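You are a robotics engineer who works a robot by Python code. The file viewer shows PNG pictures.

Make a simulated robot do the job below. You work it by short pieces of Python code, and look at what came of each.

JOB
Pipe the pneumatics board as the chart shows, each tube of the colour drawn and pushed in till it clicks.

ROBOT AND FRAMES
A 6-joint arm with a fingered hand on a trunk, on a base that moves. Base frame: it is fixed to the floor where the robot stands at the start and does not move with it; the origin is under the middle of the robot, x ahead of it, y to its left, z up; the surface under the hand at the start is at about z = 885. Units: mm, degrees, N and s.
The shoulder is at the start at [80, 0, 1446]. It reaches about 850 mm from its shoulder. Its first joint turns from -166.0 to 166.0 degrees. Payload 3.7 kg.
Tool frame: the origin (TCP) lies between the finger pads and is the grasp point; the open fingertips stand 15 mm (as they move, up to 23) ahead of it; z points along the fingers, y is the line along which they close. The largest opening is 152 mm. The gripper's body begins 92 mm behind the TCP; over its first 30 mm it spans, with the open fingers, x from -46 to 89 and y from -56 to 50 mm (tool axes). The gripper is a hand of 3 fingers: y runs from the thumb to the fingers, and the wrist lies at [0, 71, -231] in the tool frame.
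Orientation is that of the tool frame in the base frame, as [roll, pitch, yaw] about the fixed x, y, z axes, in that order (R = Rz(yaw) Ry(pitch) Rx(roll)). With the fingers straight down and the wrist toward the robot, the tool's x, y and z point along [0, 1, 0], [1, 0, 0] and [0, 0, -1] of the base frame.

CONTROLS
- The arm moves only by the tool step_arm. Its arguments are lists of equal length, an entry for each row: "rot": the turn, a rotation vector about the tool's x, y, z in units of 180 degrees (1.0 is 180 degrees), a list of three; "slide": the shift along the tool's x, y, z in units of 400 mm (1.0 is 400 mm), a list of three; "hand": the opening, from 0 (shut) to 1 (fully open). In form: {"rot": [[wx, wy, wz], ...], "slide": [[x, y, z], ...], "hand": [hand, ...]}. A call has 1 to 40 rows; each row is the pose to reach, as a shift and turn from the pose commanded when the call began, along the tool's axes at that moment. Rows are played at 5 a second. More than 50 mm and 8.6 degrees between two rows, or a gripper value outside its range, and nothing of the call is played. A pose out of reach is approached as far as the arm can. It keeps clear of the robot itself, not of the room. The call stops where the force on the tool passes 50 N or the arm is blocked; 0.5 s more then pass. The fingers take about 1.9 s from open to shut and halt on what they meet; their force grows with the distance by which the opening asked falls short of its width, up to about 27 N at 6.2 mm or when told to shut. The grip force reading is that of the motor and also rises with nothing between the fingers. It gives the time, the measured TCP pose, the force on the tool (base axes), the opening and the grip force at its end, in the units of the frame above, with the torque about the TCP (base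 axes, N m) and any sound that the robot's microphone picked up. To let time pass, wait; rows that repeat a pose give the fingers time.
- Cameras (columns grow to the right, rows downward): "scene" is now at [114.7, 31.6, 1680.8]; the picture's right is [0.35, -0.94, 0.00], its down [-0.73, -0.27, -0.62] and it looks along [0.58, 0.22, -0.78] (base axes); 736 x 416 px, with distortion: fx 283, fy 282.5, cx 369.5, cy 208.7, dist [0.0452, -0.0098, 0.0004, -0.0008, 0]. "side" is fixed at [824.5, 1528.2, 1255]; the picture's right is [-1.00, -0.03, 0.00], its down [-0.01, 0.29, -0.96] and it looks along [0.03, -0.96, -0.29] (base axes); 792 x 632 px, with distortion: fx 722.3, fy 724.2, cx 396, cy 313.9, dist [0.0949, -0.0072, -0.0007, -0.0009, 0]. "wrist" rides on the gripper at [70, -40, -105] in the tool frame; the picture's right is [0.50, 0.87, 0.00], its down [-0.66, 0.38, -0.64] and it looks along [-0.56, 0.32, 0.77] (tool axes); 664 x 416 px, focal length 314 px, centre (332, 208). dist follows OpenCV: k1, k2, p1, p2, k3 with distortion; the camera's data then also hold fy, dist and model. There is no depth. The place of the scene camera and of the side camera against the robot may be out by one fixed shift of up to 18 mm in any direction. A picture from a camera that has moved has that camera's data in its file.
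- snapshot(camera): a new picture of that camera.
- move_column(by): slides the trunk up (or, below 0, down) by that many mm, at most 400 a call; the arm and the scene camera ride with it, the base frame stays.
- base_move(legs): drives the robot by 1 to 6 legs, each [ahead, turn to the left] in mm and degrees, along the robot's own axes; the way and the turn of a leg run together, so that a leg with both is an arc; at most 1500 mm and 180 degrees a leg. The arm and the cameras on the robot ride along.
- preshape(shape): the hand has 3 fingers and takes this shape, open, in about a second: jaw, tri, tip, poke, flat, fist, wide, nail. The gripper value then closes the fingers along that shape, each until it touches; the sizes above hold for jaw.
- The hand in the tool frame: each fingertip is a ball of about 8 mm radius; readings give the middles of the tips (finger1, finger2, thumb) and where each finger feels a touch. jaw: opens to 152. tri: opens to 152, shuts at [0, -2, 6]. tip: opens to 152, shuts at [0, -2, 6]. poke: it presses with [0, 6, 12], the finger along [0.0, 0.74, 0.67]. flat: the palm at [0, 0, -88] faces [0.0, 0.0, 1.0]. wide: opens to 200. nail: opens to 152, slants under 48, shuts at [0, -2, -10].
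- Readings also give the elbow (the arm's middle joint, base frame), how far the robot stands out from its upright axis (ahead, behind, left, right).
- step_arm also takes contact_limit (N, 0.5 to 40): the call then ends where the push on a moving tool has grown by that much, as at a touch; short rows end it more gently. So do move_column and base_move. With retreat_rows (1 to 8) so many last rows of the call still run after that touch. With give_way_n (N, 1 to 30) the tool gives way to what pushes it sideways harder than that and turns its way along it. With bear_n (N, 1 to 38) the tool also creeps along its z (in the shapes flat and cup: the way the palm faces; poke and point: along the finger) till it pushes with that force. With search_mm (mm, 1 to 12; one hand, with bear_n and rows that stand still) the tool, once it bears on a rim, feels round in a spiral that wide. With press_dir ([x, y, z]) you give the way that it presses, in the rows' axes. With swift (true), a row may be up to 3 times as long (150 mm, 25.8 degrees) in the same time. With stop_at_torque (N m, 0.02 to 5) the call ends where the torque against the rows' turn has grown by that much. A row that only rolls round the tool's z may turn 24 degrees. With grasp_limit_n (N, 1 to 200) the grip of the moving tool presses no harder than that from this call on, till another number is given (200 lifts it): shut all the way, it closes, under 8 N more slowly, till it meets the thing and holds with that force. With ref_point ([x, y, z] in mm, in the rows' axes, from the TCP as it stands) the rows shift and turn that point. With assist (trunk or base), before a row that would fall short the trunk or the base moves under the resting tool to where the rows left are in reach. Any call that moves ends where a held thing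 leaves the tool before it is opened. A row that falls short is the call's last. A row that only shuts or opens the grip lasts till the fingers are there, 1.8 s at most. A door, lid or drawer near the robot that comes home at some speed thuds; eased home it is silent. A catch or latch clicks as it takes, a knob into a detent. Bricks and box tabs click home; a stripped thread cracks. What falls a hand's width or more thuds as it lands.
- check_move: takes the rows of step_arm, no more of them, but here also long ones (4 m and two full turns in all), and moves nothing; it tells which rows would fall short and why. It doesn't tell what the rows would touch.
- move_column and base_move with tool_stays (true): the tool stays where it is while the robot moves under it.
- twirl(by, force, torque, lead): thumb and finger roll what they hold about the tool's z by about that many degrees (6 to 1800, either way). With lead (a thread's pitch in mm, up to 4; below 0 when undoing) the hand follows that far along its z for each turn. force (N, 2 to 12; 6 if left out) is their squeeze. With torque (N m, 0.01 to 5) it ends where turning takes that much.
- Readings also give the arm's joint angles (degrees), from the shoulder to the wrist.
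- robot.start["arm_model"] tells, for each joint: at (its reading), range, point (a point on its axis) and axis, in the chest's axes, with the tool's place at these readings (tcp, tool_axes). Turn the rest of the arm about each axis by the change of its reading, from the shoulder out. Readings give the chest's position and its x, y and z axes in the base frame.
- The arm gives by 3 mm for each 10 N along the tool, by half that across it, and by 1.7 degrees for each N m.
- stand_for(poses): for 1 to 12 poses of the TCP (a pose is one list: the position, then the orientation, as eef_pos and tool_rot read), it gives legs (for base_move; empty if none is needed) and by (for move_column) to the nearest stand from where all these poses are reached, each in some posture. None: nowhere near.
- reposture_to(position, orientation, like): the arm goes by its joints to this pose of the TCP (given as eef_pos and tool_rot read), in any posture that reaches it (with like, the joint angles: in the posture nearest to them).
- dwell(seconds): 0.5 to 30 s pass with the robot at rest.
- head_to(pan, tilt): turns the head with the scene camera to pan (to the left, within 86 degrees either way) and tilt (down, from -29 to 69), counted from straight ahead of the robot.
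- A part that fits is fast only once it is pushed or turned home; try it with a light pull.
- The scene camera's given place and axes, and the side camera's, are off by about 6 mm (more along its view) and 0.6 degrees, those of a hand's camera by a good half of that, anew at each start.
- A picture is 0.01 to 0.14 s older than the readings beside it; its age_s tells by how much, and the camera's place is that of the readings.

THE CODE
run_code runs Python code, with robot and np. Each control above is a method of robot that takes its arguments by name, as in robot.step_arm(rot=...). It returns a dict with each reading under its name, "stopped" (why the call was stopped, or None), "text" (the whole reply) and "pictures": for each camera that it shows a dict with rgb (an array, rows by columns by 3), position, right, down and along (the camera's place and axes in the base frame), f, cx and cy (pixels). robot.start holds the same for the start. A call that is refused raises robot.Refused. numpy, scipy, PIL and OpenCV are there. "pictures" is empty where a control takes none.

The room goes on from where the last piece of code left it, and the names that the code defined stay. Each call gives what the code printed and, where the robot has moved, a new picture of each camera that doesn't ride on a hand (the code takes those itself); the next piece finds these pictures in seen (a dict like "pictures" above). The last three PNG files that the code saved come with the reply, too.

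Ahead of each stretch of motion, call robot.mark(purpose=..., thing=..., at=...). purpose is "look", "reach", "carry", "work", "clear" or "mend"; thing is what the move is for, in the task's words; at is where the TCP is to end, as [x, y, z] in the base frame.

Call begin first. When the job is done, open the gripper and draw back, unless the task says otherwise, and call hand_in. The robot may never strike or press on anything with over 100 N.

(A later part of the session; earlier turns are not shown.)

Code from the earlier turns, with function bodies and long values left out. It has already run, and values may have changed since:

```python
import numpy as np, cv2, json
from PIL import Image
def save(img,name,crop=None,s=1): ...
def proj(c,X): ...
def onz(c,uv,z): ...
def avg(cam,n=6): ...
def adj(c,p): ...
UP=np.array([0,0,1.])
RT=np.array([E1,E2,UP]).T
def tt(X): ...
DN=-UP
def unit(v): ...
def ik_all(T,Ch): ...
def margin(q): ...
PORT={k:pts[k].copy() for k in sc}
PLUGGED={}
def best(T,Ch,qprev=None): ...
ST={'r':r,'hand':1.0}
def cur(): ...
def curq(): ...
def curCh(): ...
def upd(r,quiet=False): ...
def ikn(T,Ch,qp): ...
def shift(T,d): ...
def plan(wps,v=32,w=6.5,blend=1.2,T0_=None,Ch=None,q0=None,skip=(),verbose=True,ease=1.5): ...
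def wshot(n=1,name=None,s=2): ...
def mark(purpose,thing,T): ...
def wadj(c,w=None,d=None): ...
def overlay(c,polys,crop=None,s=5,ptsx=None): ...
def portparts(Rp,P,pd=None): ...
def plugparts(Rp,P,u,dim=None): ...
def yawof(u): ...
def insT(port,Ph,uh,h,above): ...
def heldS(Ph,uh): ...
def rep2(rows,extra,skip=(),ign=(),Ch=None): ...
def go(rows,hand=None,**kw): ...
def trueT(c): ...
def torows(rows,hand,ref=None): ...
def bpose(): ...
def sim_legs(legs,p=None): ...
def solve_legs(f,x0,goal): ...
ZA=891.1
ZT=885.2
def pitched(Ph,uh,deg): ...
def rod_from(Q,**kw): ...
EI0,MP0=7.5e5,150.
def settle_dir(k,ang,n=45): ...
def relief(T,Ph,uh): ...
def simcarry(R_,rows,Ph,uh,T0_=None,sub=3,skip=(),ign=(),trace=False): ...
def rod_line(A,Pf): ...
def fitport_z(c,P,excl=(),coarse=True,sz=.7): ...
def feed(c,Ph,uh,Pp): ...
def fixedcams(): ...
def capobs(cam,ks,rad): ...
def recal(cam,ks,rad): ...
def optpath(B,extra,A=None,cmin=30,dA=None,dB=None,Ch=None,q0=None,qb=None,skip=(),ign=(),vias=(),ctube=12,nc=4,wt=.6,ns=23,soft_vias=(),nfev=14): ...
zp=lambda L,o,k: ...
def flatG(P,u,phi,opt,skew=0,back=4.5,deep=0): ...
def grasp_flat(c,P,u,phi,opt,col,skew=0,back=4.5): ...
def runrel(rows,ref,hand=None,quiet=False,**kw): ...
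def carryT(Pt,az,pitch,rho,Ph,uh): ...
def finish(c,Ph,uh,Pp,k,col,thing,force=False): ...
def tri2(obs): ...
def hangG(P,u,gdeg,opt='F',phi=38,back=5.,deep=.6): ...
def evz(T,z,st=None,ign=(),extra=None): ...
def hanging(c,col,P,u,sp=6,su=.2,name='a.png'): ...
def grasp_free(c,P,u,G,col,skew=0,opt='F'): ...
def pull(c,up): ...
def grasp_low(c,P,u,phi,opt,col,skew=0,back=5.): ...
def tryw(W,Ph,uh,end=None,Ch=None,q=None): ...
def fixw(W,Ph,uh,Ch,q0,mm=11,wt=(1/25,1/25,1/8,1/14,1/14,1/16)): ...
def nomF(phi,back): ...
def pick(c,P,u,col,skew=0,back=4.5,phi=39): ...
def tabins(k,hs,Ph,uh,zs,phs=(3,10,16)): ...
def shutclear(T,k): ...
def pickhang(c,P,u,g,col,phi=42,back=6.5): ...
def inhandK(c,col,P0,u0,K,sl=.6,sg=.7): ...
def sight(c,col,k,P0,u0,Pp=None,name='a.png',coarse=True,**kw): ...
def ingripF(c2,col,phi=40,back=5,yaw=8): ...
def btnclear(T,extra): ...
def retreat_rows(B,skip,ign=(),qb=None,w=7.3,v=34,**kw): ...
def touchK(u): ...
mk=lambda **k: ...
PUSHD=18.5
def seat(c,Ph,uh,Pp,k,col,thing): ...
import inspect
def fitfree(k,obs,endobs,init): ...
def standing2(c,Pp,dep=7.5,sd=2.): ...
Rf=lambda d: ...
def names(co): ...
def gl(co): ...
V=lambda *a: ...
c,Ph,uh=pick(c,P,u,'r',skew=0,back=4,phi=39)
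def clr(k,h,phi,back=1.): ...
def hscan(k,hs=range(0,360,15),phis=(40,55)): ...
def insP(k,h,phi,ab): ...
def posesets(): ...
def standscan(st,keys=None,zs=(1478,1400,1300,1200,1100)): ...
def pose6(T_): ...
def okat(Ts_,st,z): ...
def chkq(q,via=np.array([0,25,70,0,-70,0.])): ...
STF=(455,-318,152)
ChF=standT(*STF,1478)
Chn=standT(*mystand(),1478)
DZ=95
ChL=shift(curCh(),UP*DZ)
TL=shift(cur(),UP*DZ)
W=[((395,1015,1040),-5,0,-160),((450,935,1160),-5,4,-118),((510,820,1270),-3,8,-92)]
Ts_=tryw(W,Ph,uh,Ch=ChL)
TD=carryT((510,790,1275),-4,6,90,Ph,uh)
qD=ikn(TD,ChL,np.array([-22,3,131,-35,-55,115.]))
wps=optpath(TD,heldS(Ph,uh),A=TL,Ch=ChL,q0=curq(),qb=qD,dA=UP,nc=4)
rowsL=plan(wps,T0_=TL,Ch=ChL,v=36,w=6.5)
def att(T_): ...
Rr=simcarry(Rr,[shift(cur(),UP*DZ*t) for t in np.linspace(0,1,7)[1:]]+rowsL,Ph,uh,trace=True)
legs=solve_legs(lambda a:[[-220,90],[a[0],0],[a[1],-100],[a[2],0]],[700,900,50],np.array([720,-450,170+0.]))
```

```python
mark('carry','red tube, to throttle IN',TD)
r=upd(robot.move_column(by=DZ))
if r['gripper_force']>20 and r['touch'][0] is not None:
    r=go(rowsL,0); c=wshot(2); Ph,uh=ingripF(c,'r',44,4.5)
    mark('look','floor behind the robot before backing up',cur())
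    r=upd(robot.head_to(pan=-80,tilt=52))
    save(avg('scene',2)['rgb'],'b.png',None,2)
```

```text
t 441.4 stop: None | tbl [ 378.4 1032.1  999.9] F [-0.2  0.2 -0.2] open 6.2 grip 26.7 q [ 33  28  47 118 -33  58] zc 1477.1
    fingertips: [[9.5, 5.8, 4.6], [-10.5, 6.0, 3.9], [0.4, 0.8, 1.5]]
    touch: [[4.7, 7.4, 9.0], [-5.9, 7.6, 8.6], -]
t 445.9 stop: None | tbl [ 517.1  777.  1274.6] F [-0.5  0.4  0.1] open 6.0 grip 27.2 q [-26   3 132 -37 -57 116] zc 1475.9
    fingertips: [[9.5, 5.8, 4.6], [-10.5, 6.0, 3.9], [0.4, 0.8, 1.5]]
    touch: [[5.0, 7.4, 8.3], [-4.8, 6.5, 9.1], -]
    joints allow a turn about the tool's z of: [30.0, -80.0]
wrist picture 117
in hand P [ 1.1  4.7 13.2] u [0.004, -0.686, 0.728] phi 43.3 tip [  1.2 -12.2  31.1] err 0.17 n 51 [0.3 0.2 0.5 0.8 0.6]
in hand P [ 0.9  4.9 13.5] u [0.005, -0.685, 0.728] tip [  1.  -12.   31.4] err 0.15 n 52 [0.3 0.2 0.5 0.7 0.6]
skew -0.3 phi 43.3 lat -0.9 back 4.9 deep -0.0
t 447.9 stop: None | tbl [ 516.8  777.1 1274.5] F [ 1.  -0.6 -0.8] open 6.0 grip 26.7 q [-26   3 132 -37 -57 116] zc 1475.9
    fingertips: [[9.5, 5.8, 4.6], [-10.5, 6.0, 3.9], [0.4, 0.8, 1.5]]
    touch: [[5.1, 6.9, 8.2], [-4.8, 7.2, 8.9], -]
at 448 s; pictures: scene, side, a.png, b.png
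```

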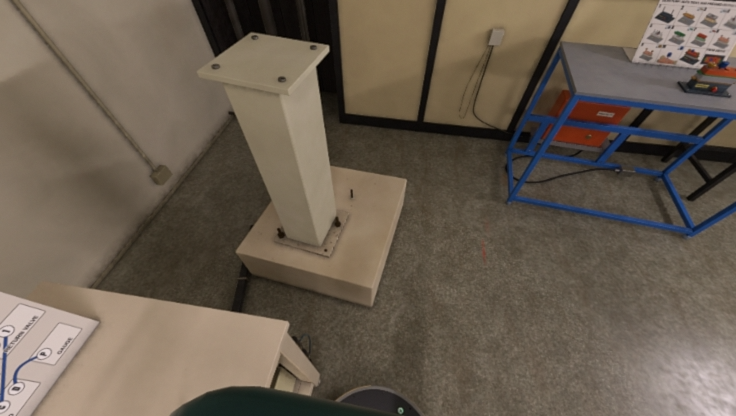

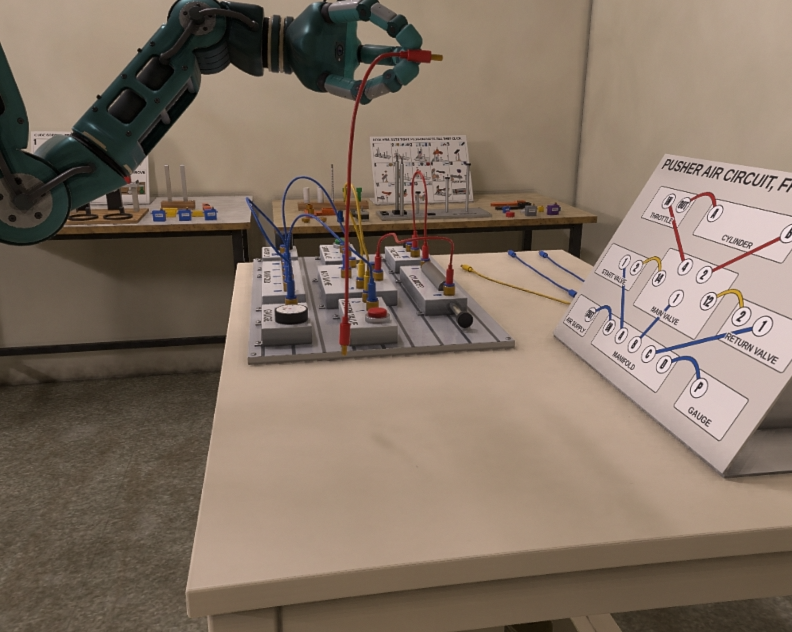

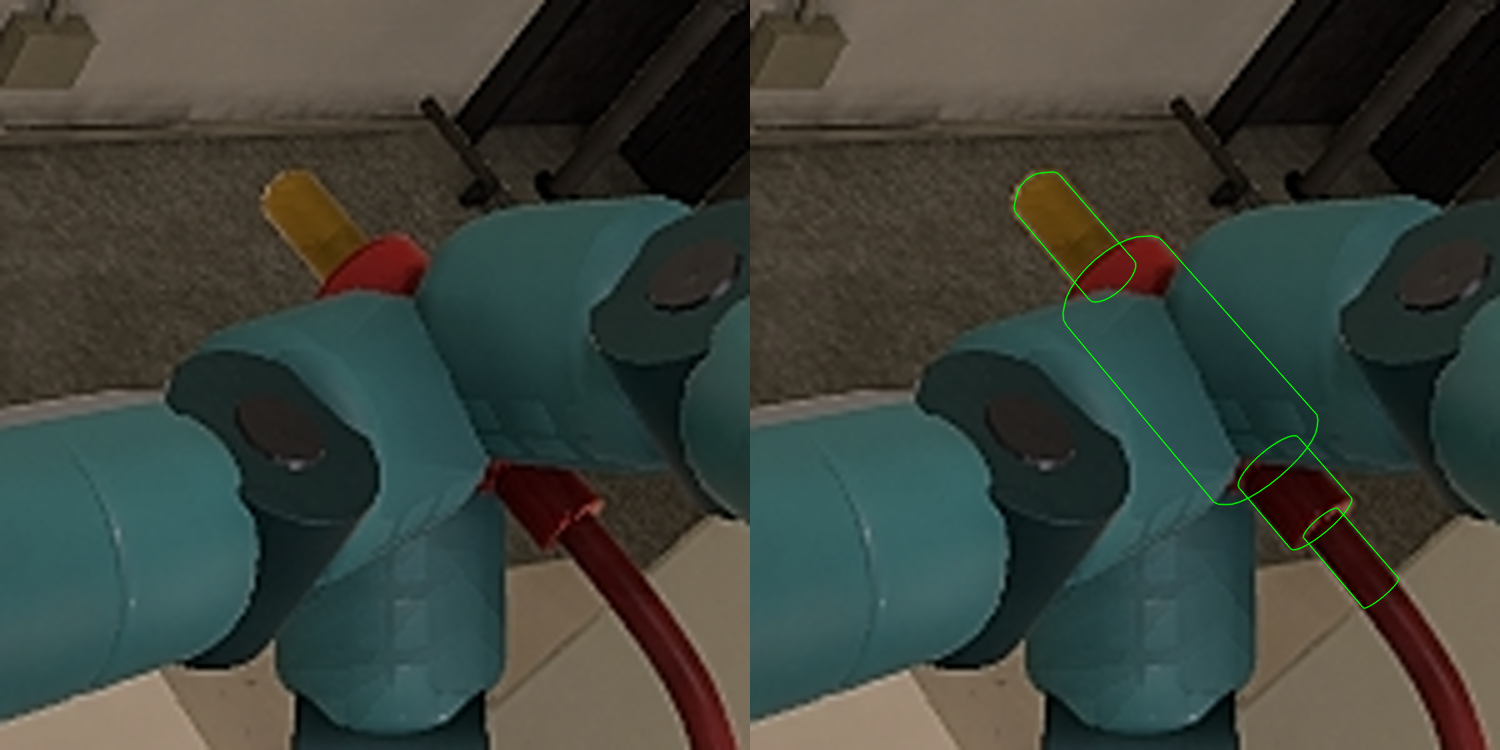

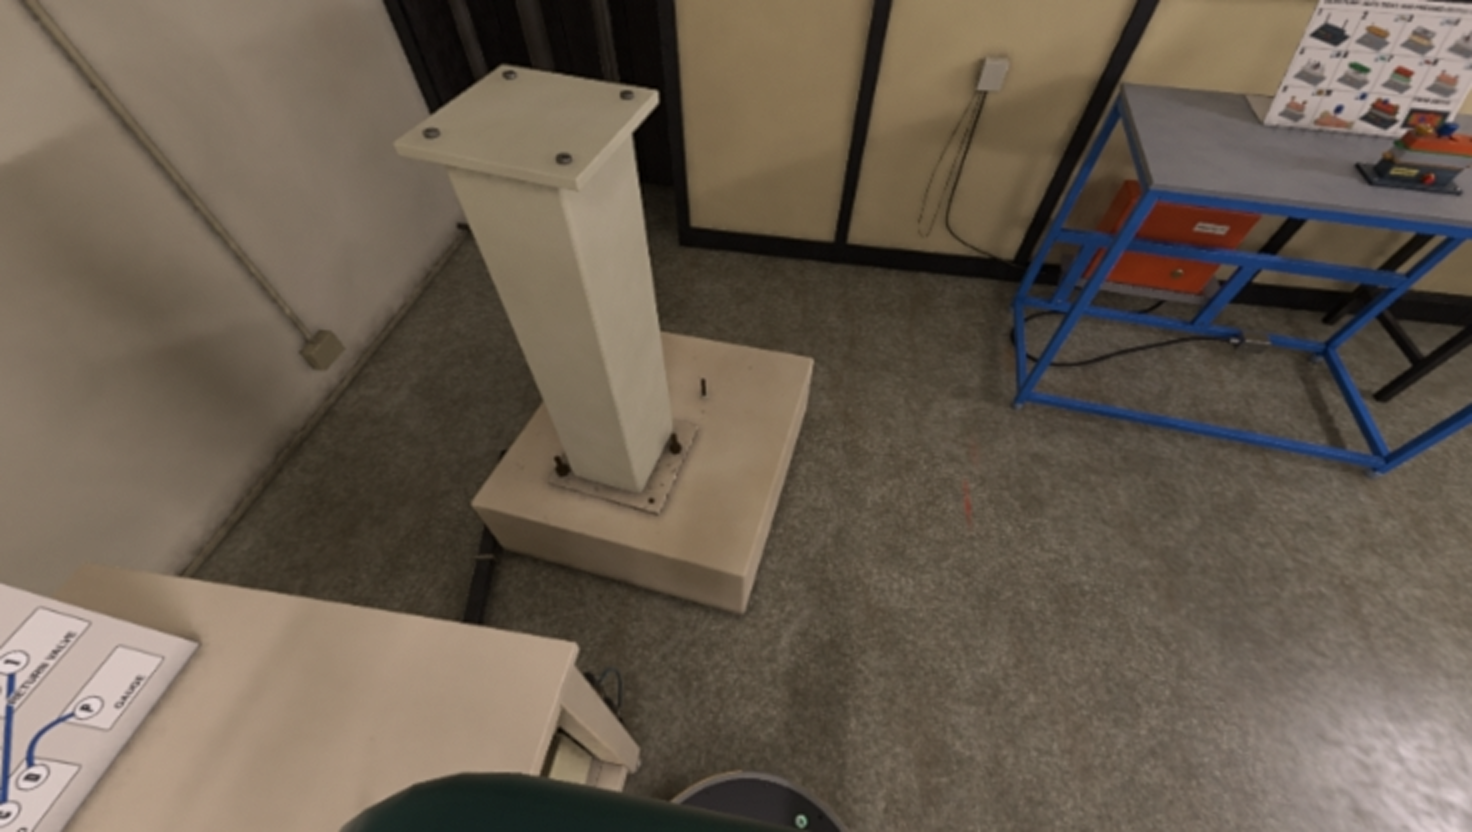

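```python
p_=bpose(); print(p_); hF=152-360 if p_[2]<0 else 152
goal=np.r_[np.array(STF[:2])-330*np.array([np.cos(np.radians(152)),np.sin(np.radians(152))]),hF]
legs=solve_legs(lambda a:[[-220,a[2]],[a[0],0],[a[1],hF-p_[2]-a[2]]],[1150,600,90],goal); print(legs)
S_=sim_legs(legs); print(S_[[9,19,39,44,49,54,59]].round().tolist())
hand_=S_[:,:2]+545*np.c_[np.cos(np.radians(S_[:,2])),np.sin(np.radians(S_[:,2]))]; print('hand e2 min',hand_[:,1].min())
mark('carry','red tube, to throttle IN',V(20,-40,1275))
r=upd(robot.head_to(pan=-55,tilt=52),True)
r=upd(robot.base_move(legs=legs)); print(bpose(),goal)
```

```text
[1042.3  776.2 -180.5]
[[-220.0, 89.9], [1135.5, 0.0], [592.8, -117.4]]
[[1142.0, 816.0, -136.0], [1184.0, 915.0, -91.0], [1172.0, -220.0, -91.0], [1133.0, -362.0, -120.0], [1030.0, -466.0, -149.0], [889.0, -507.0, -179.0], [747.0, -473.0, -208.0]]
hand e2 min -834.1124455843158
t 478.9 stop: None | tbl [ 312.  -211.6 1274.1] F [-0.8  0.3 -0.4] open 6.0 grip 27.1 q [-26   3 132 -37 -57 116] zc 1476.6
    fingertips: [[9.5, 5.8, 4.6], [-10.5, 6.0, 3.9], [0.4, 0.8, 1.5]]
    touch: [[5.0, 5.9, 7.6], [-5.2, 6.7, 8.3], -]
    cut short: leg 1, 3
[ 777.5 -467.2  150.4] [ 746.4 -472.9 -208. ]
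at 479 s; pictures: scene, side
```

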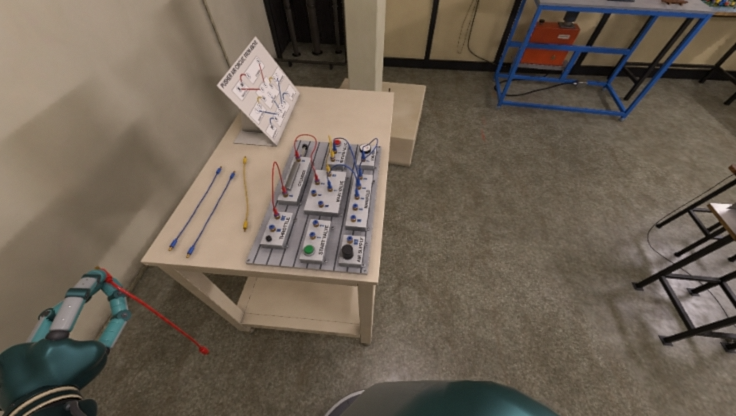

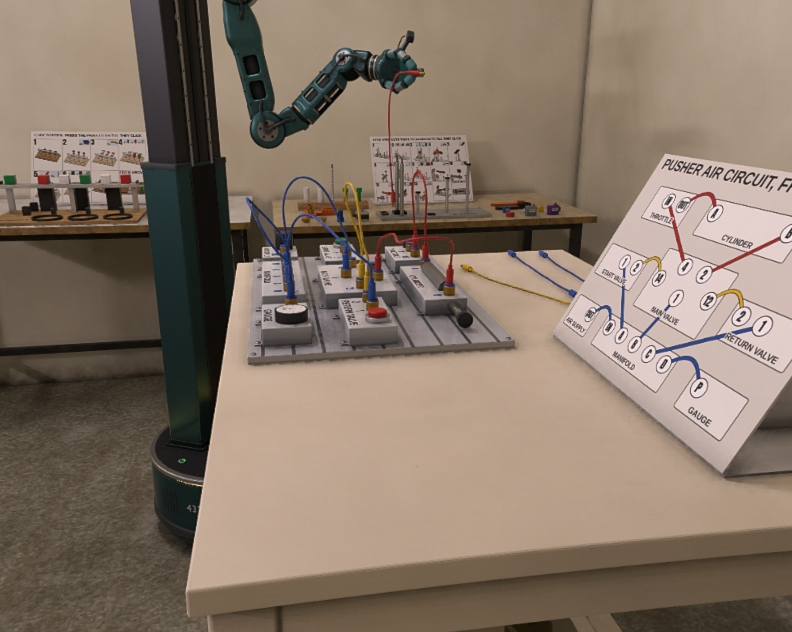

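```python
print(r['text'].split('\n')[-3:])
cams=fixedcams()
pts_=np.array([PORT[k] for k in PORT]+[V(0,0,ZT),V(740,0,ZT),V(740,1075,ZT)])
Image.fromarray(overlay(cams[0],[],(130,120,410,350),4,ptsx=proj(cams[0],pts_))).save('a.png')
legs=solve_legs(lambda a:[[a[0],a[1]],[a[0],a[2]]],[180,8,-8],np.array([450,-318,152.])); print(legs)
print(tt(onz(cams[0],[(360,343),(372,343),(243,333),(250,326),(360,337)],0)).round().tolist())
```

```text
['chest axes: [[-0.9541, 0.2995, -0.0003], [-0.2995, -0.9541, 0.0], [-0.0003, 0.0001, 1.0]]', 'head pan, tilt: [-54.9, 52.1]', 'cut short: leg 1, 3']
[[180.1, 9.4], [180.1, -7.8]]
[[667.0, 11.0, 0.0], [733.0, 17.0, 0.0], [12.0, 7.0, 0.0], [37.0, 46.0, 0.0], [663.0, 42.0, 0.0]]
at 481 s; pictures: a.png
```

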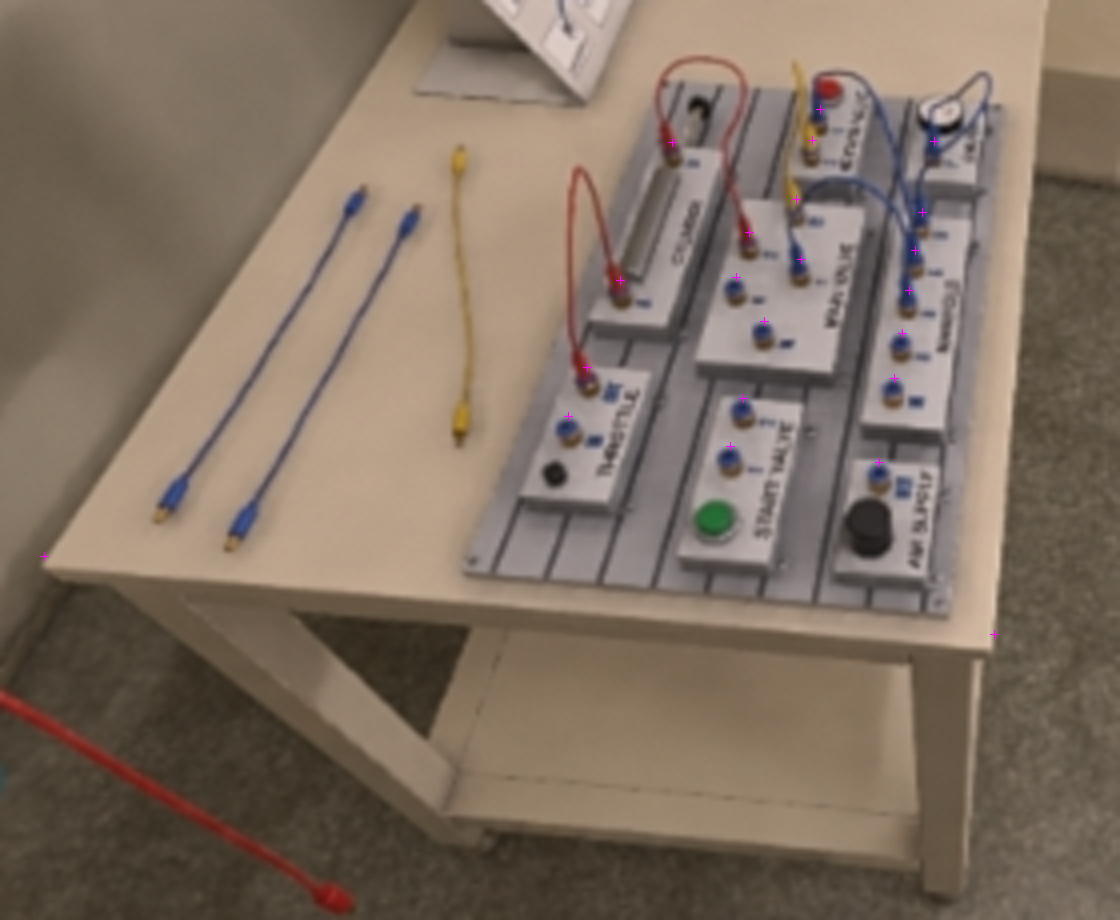

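```python
r=upd(robot.base_move(legs=legs)); print(bpose())
c=wshot(2); Ph,uh=ingripF(c,'r',44,4.8)
```

```text
t 484.3 stop: None | tbl [ -31.8  -74.2 1272.1] F [-1.  -0.2 -1. ] open 6.0 grip 27.1 q [-26   3 132 -37 -57 116] zc 1476.3
    fingertips: [[9.5, 5.8, 4.6], [-10.5, 6.0, 3.9], [0.4, 0.8, 1.5]]
    touch: [[5.2, 7.5, 7.6], [-5.3, 6.5, 9.0], -]
[ 444.3 -315.9  152.3]
wrist picture 118
in hand P [ 1.2  4.  14. ] u [-0.002, -0.677, 0.736] phi 42.6 tip [  1.2 -12.7  32.1] err 0.14 n 53 [0.3 0.2 0.5 0.8 0.6]
in hand P [ 1.   4.1 14.2] u [0.008, -0.683, 0.73] tip [  1.2 -12.7  32.2] err 0.12 n 55 [0.3 0.2 0.5 0.7 0.6]
skew -0.5 phi 43.1 lat -0.9 back 6.0 deep -0.0
at 484 s; pictures: scene, side, a.png
```

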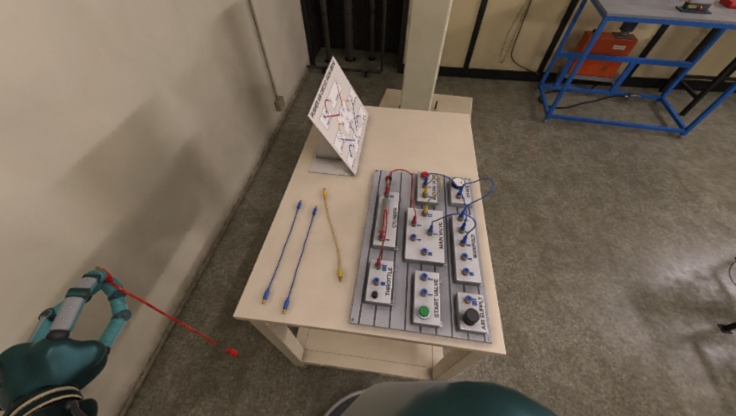

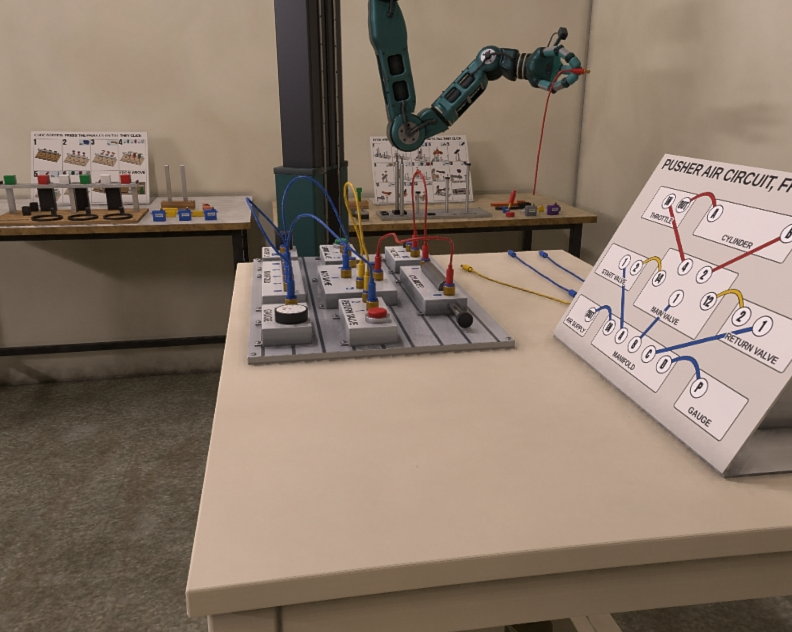

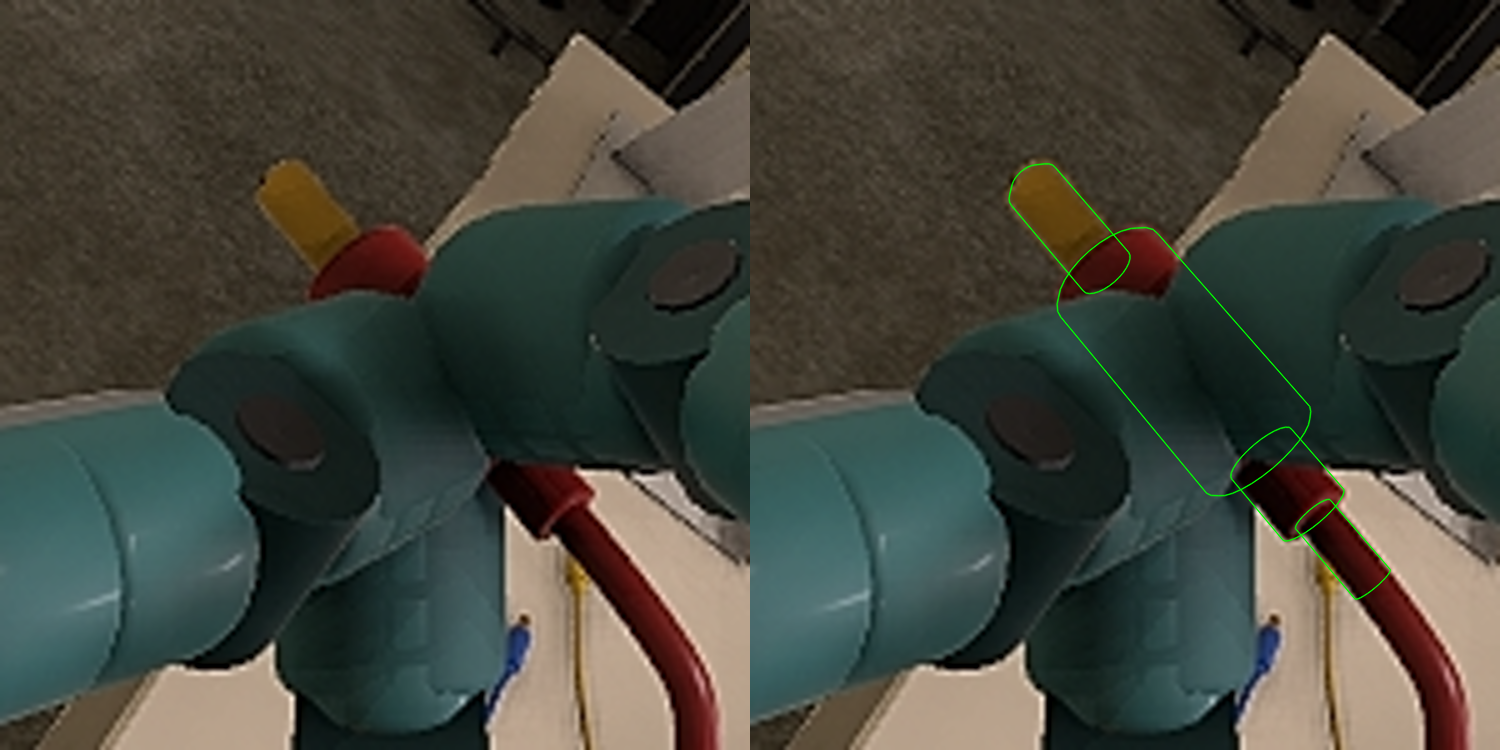

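```python
Ph1,uh1=pitched(Ph,uh,2)
B=insT(PORT['TI'],Ph1,uh1,22,11)
W=[((110,-45,1190),320,18,90),((270,-5,1110),302,42,90),((362,55,1050),294,68,91),((383,112,1003),292,86,90)]
W=fixw(W,Ph1,uh1,curCh(),curq(),mm=9)
Ts_=tryw(W,Ph1,uh1,end=B)
rows=plan([(T_,'J') for T_ in Ts_]+[B],v=36,w=6.5,skip=('TI',)); rep2(rows,heldS(Ph1,uh1),('TI',))
A_,d_=relief(cur(),Ph,uh); Qh=np.array([A_,A_+d_*35+DN*10,A_+d_*55+DN*60,A_+d_*62+DN*160,A_+d_*65+DN*270]); tq=np.r_[0,np.cumsum(np.linalg.norm(np.diff(Qh,axis=0),axis=1))]
Rr=rod_from(np.array([np.interp(np.linspace(0,tq[-1],30),tq,Qh[:,j]) for j in range(3)]).T,EI=EI0,mp=MP0)
Rr=simcarry(Rr,[cur()]*4+rows,Ph1,uh1,trace=True,skip=('TI',)); print([tt(x).round().astype(int).tolist() for x in Rr.X[::4]],tt(Rr.X[-1]))
print(robot.check_move(**torows(rows,0))['text'])
```

```text
((109.0, -45.0, 1190.0), 318.0, 17.0, 91.0) ([-28, -15, 138, -50, -68, 129], 9)
((264.0, -3.0, 1109.0), 295.0, 35.0, 94.0) ([-6, -23, 138, -40, -76, 127], 9)
((362.0, 55.0, 1050.0), 294.0, 68.0, 91.0) ([40, -8, 133, -5, -103, 86], 12)
((383.0, 113.0, 1003.0), 292.0, 81.0, 90.0) ([47, 6, 109, -4, -106, 82], 9)
end ([47, 13, 94, -5, -107, 81], 8)
rows 21 min margin 8@20 min clear 33@20 max dq 11 max step [39.1  7. ] end q [  47   13   94   -5 -107   81]
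 path [[-30, -74, 1270], [44, -65, 1219], [140, -41, 1170], [232, -16, 1123], [294, 8, 1085], [348, 49, 1052], [373, 116, 996]]
 clear [352, 343, 325, 310, 296, 282, 264, 248, 233, 219, 199, 175, 153, 131, 108, 87, 64, 44, 34, 30, 29]
 tubes [495, 482, 454, 426, 397, 368, 332, 298, 265, 235, 209, 190, 171, 154, 134, 115, 88, 56, 34, 26, 25]
 free end [[43, -98, 970], [43, -98, 970], [45, -98, 969], [79, -100, 939], [137, -104, 908], [195, -99, 882], [247, -89, 855], [297, -87, 832], [325, -78, 820], [360, -58, 811], [393, -17, 788], [396, -13, 782], [396, -15, 783]]
[[385, 129, 997], [391, 102, 1023], [397, 64, 1009], [399, 37, 976], [399, 18, 938], [398, 3, 897], [397, -6, 856], [396, -12, 813]] [396.  -17.2 769.8]
every row is in reach
fingertips at the last pose, as now bent (base frame): [[830.0, 69.0, 988.0], [841.0, 52.0, 989.0], [831.0, 58.0, 987.0]]
at 488 s; pictures: scene, side
```

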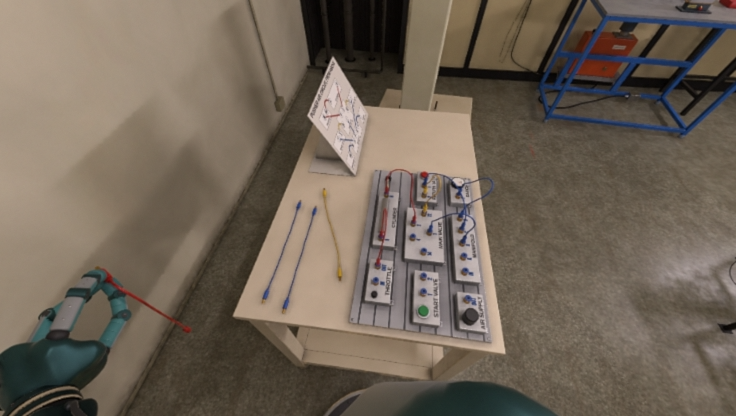

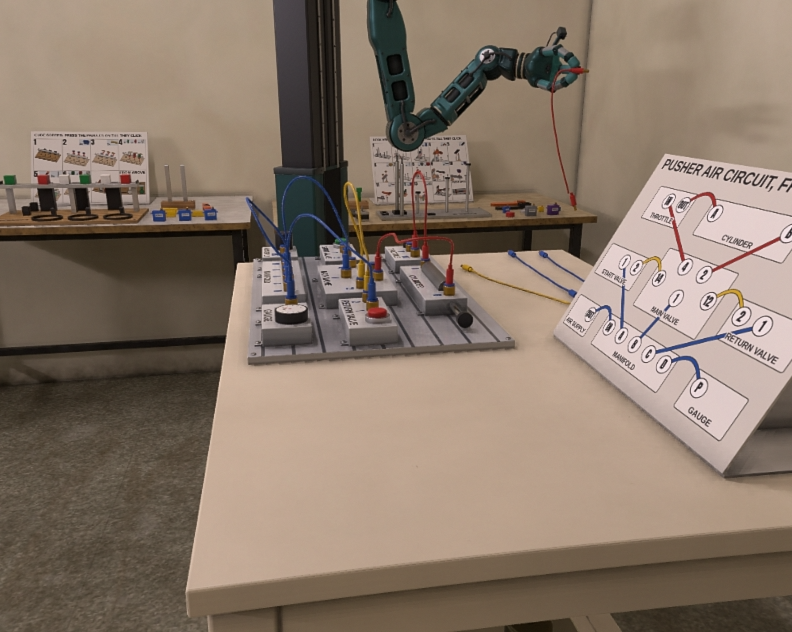

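```python
mark('carry','red tube, to throttle IN',B)
r=go(rows,0); c=wshot(3,'b.png'); Ph,uh,Pp=sight(c,'r','TI',Ph1,uh1)
```

```text
t 492.7 stop: None | tbl [373.6 123.3 985.9] F [-0.3  0.3 -0.6] open 5.9 grip 26.8 q [  47   14   94   -5 -107   82] zc 1476.4
    fingertips: [[9.5, 5.8, 4.6], [-10.5, 6.0, 3.9], [0.4, 0.8, 1.5]]
    touch: [[5.4, 7.6, 8.8], [-4.6, 6.9, 9.6], -]
    joints allow a turn about the tool's z of: [90.0, -10.0]
wrist picture 119
in hand P [ 1.3  3.9 14. ] u [0.011, -0.696, 0.718] phi 44.1 tip [  1.6 -13.2  31.7] err 0.19 n 53 [0.3 0.2 0.5 0.8 0.6]
in hand P [ 1.2  4.  14.1] u [0.015, -0.698, 0.716] tip [  1.5 -13.2  31.8] err 0.19 n 54 [0.3 0.2 0.5 0.8 0.6]
skew -0.9 phi 44.3 lat -1.0 back 6.0 deep 0.0
port [384.4 128.6 942.5] map [384.9 128.7 942.7] err 0.11 n 142 | tip-port [ 1.6  0.2 11.7] tilt [0.7 0.7]
at 493 s; pictures: scene, side, b.png, a.png
```

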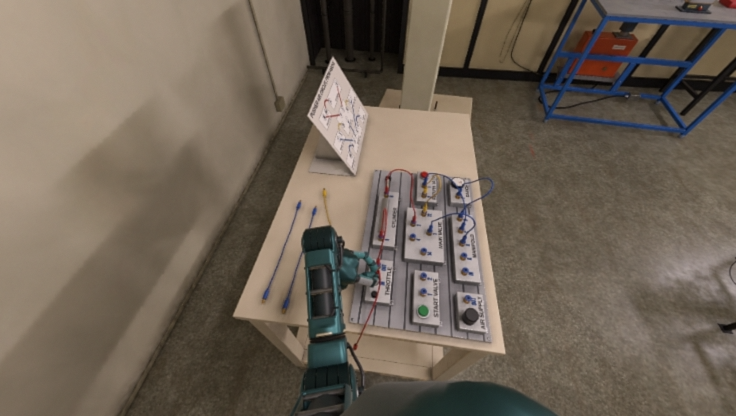

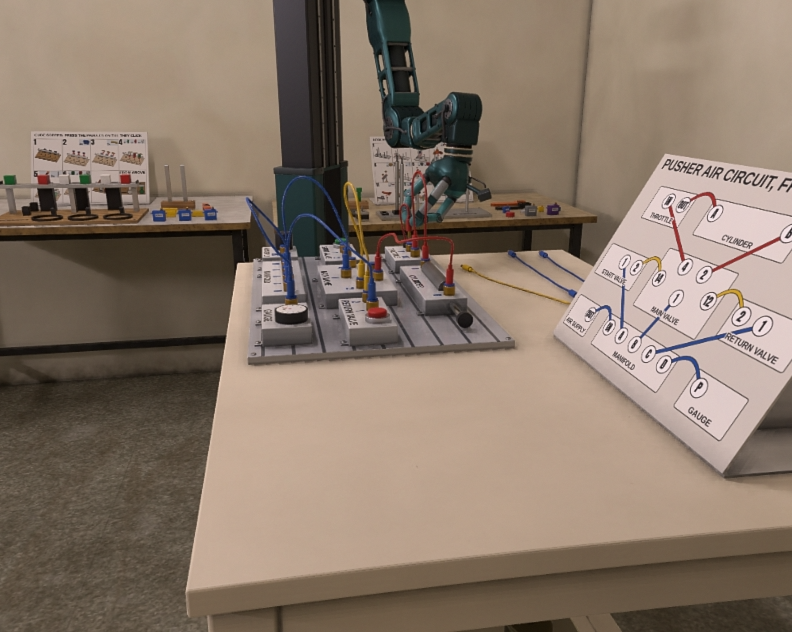

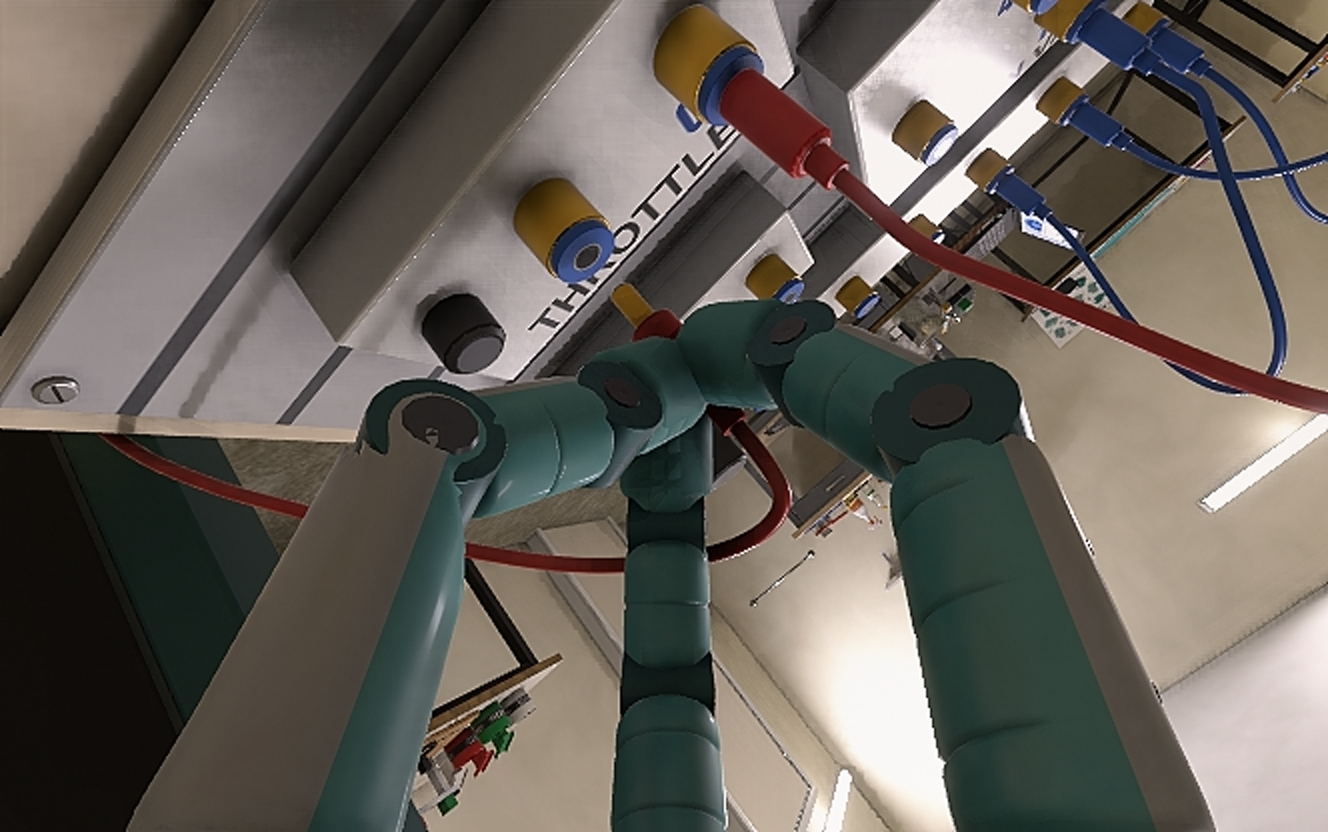

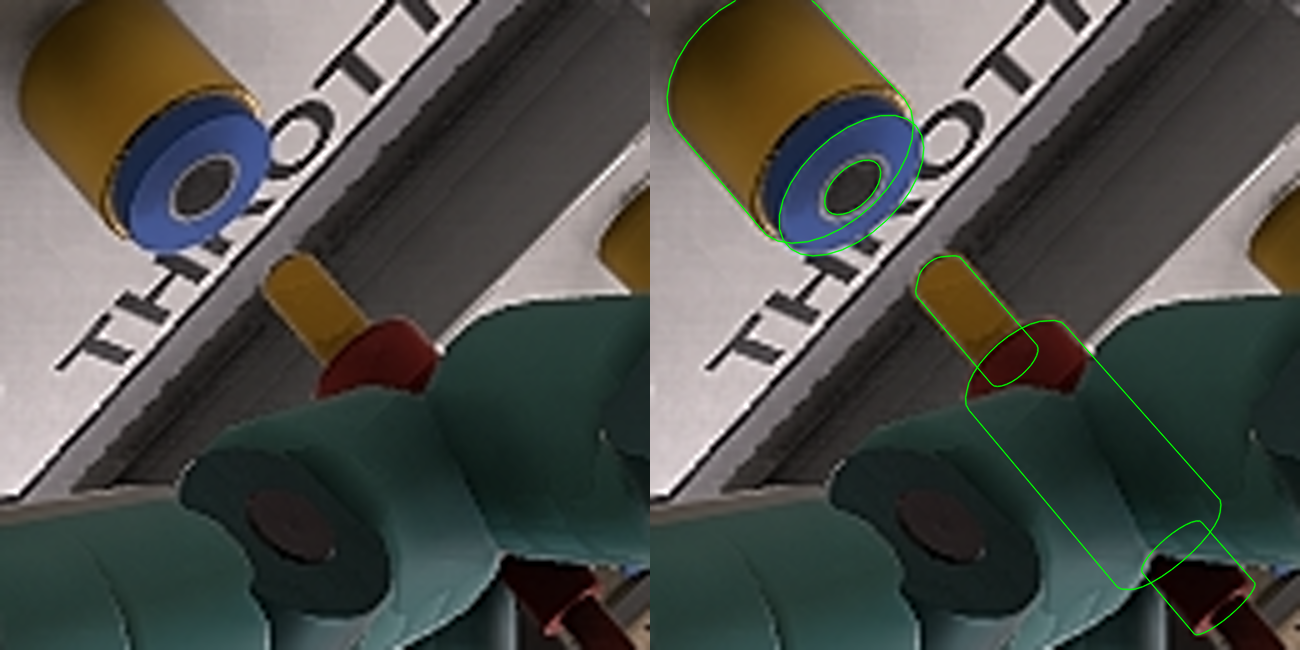

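```python
def seat(c,Ph,uh,Pp,k,col,thing):
    mark('work',thing,Pp+UP*18)
    c,dep=feed(c,Ph,uh,Pp); ims=[overlay(c,[],(250,90,400,240),3)]; ok=False
    if 4<dep<9.5:
        Pq,e,n=fitport_z(c,Pp,[],coarse=False); Ps,us=standing2(c,Pq,dep); tl=np.r_[us[:2],0]; t_=np.degrees(np.linalg.norm(tl))
        if t_>4.5 or ST['r']['touch'][2] is not None:
            print('CHECK before push'); Image.fromarray(np.concatenate([overlay(c,[],(255,80,405,240),4),overlay(c,plugparts(wadj(c),Ps,us)+portparts(wadj(c),Pq)[1:4],(255,80,405,240),4)],1)).save('b.png'); return c,False
        return press(c,k,col,ims)
    Image.fromarray(np.concatenate(ims,1)).save('b.png'); return c,ok
def press(c,k,col,ims=None,lat=np.zeros(3),D=None):
    ims=[] if ims is None else ims; ok=False; D=PUSHD if D is None else D
    Tc=trueT(c); z0=Tc[2,3]; r=runrel(([shift(Tc,lat)] if np.linalg.norm(lat)>.8 else [])+[shift(Tc,DN*z+lat) for z in (7,14,D-.8,D)],Tc,0)
    c=wshot(1); print('moved',(trueT(c)[:3,3]-Tc[:3,3])@RT); ims.append(overlay(c,[],(250,90,400,240),3))
    if 'snap' in r['text'] or 'click' in r['text']:
        defl=D-(z0-trueT(c)[2,3]); c,r=pull(c,defl+5.5); ims.append(overlay(c,[],(250,90,400,240),3)); ok=True; PLUGGED[k]=col
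    Image.fromarray(np.concatenate(ims,1)).save('b.png'); return c,ok
c,Ph,uh,Pp,ok=finish(c,Ph,uh,Pp,'TI','r','red tube into throttle IN')
```

```text
t 494.9 stop: stopped in row 8: the force on the tool changed by as much as was asked; the commanded pose now lies on the row's line, as far along as the tool got | tbl [373.2 123.8 967.8] F [-1.4  1.  -2. ] open 5.9 grip 26.5 q [  47   14   91   -4 -104   82] zc 1476.7
    fingertips: [[9.5, 5.8, 4.6], [-10.5, 6.0, 3.9], [0.4, 0.8, 1.5]]
    touch: [[5.0, 7.0, 8.7], [-5.0, 6.6, 9.1], -]
    joints allow a turn about the tool's z of: [90.0, -20.0]
    stopped in row 8: the force on the tool changed by as much as was asked; the commanded pose now lies on the row's line, as far along as the tool got
wrist picture 120
stem depth about 5.9
standing plug [384.3 127.6 960.5] tilt [-0.6  1. ] depth 7.5 err 0.19 n 37
t 495.9 stop: None | tbl [372.1 124.1 957.1] F [-2.3 -2.4 11.5] open 5.7 grip 26.4 q [  47   14   88   -5 -101   82] zc 1477.0
    fingertips: [[9.5, 5.8, 4.6], [-10.5, 6.0, 3.9], [0.3, 2.0, 1.9]]
    touch: [[6.5, 6.8, 9.5], [-4.4, 6.8, 9.1], -]
    joints allow a turn about the tool's z of: [80.0, -30.0]
    heard: snap
wrist picture 121
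moved [ -0.9   2.2 -12.3]
t 497.0 stop: None | tbl [372.6 123.2 958.3] F [-2.9  0.8 -8.7] open 5.4 grip 26.9 q [  47   14   89   -4 -103   82] zc 1476.5
    fingertips: [[9.5, 5.8, 4.6], [-10.5, 6.0, 3.9], [0.3, 2.0, 1.9]]
    touch: [[5.5, 6.3, 9.1], [-4.9, 7.1, 7.5], -]
    joints allow a turn about the tool's z of: [80.0, -20.0]
wrist picture 122
moved [ 0.4 -1.7  1.7]
seated True
at 497 s; pictures: scene, side, b.png
```

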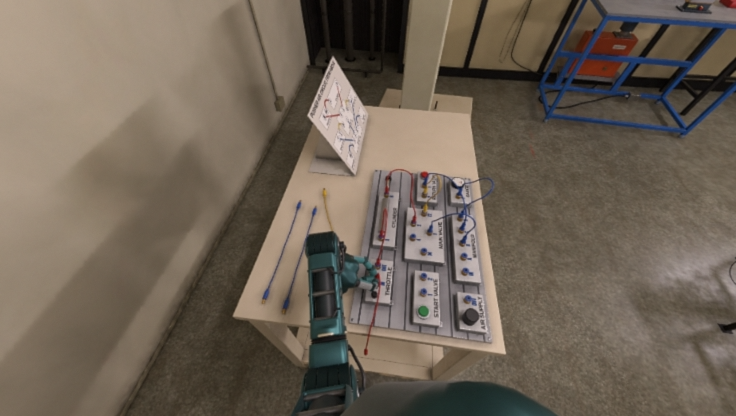

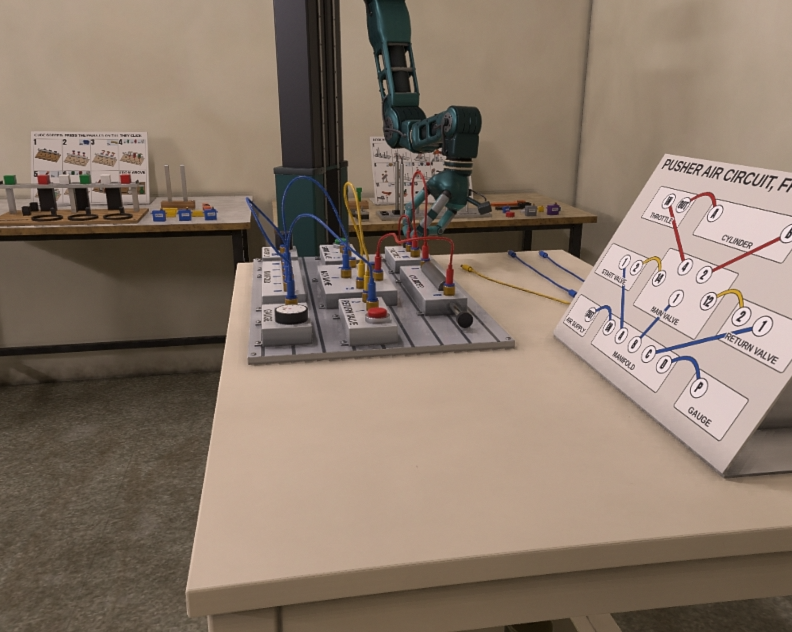

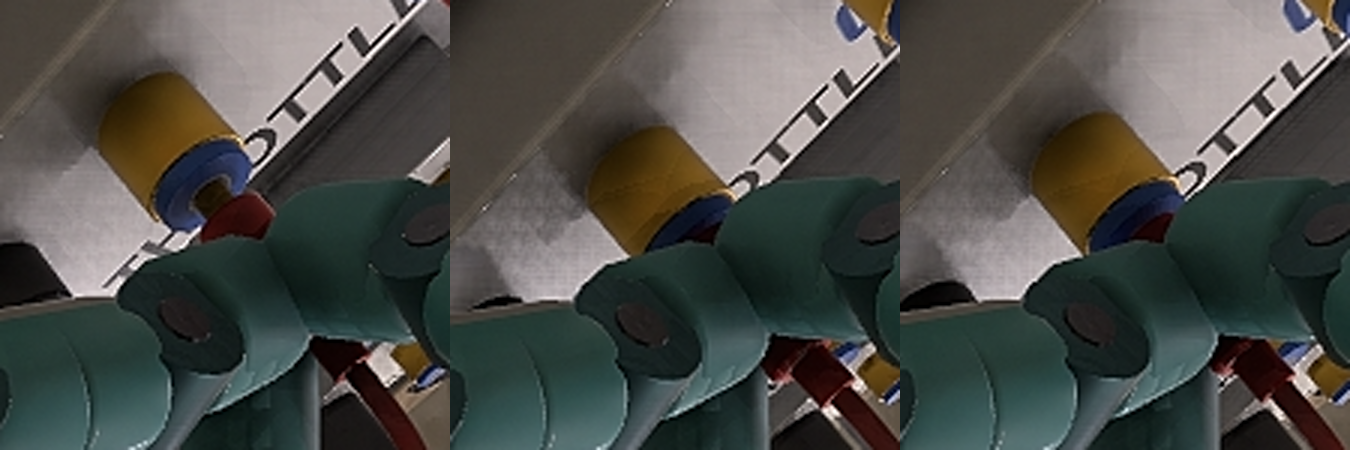

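```python
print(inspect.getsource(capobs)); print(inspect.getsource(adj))
cams=fixedcams(); cams[0]=dict(cams[0],rgb=avg('scene',5)['rgb'])
cS=recal(cams[0],['S1','S2','M14','M4','A','IN','SUP'],5)
Rr=settle_dir('TI',265)
Image.fromarray(overlay(cS,[],(335,160,505,370),5,ptsx=np.r_[proj(cS,list(PORT.values())),proj(cS,Rr.X[::2]),proj(cS,[V(324,8,895),V(707,8,895),V(740,0,ZT),V(400,0,ZT)])])).save('a.png')
Image.fromarray(overlay(cS,[],(340,265,410,370),8)).save('b.png')
print([tt(x).round().astype(int).tolist() for x in Rr.X[::3]])
```

```text
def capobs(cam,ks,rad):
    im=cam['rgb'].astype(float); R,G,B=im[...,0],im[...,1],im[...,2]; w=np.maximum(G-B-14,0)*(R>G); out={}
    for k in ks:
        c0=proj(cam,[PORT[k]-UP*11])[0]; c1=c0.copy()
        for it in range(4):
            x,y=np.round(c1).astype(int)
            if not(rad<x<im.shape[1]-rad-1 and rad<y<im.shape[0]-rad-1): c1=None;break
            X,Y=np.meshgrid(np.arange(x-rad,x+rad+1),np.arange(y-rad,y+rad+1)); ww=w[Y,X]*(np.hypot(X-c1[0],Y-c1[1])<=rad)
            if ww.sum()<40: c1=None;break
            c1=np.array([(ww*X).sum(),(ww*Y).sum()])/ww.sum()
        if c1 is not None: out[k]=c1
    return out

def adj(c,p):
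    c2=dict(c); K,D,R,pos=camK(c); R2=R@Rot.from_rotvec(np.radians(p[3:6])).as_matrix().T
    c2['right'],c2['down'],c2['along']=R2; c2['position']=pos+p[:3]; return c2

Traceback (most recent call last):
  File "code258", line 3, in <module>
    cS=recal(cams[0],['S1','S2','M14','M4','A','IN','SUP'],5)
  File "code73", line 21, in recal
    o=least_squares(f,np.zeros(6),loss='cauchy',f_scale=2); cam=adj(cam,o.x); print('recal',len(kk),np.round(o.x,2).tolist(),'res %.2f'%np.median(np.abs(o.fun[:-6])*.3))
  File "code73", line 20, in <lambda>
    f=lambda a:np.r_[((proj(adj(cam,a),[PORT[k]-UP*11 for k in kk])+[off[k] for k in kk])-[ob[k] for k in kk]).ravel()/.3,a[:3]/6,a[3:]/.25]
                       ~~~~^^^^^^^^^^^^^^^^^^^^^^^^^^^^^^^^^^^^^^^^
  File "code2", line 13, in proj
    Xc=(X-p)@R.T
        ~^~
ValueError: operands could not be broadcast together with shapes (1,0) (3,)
at 497 s; pictures: none, as the robot has not moved
```

```python
cS=cams[0]
Image.fromarray(overlay(cS,[],(335,160,515,370),5,ptsx=np.r_[proj(cS,list(PORT.values())),proj(cS,[V(324,8,895),V(707,8,895),V(740,0,ZT),V(400,0,ZT)])])).save('a.png')
raw=dict(avg('scene',1)); print(raw['position'],cS['position'],raw['along'],cS['along'])
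```

```text
[ 924.6 -266.6 1710.8] [ 926.8 -267.2 1698.2] [-0.2  0.6 -0.8] [-0.2  0.6 -0.8]
at 497 s; pictures: a.png
```

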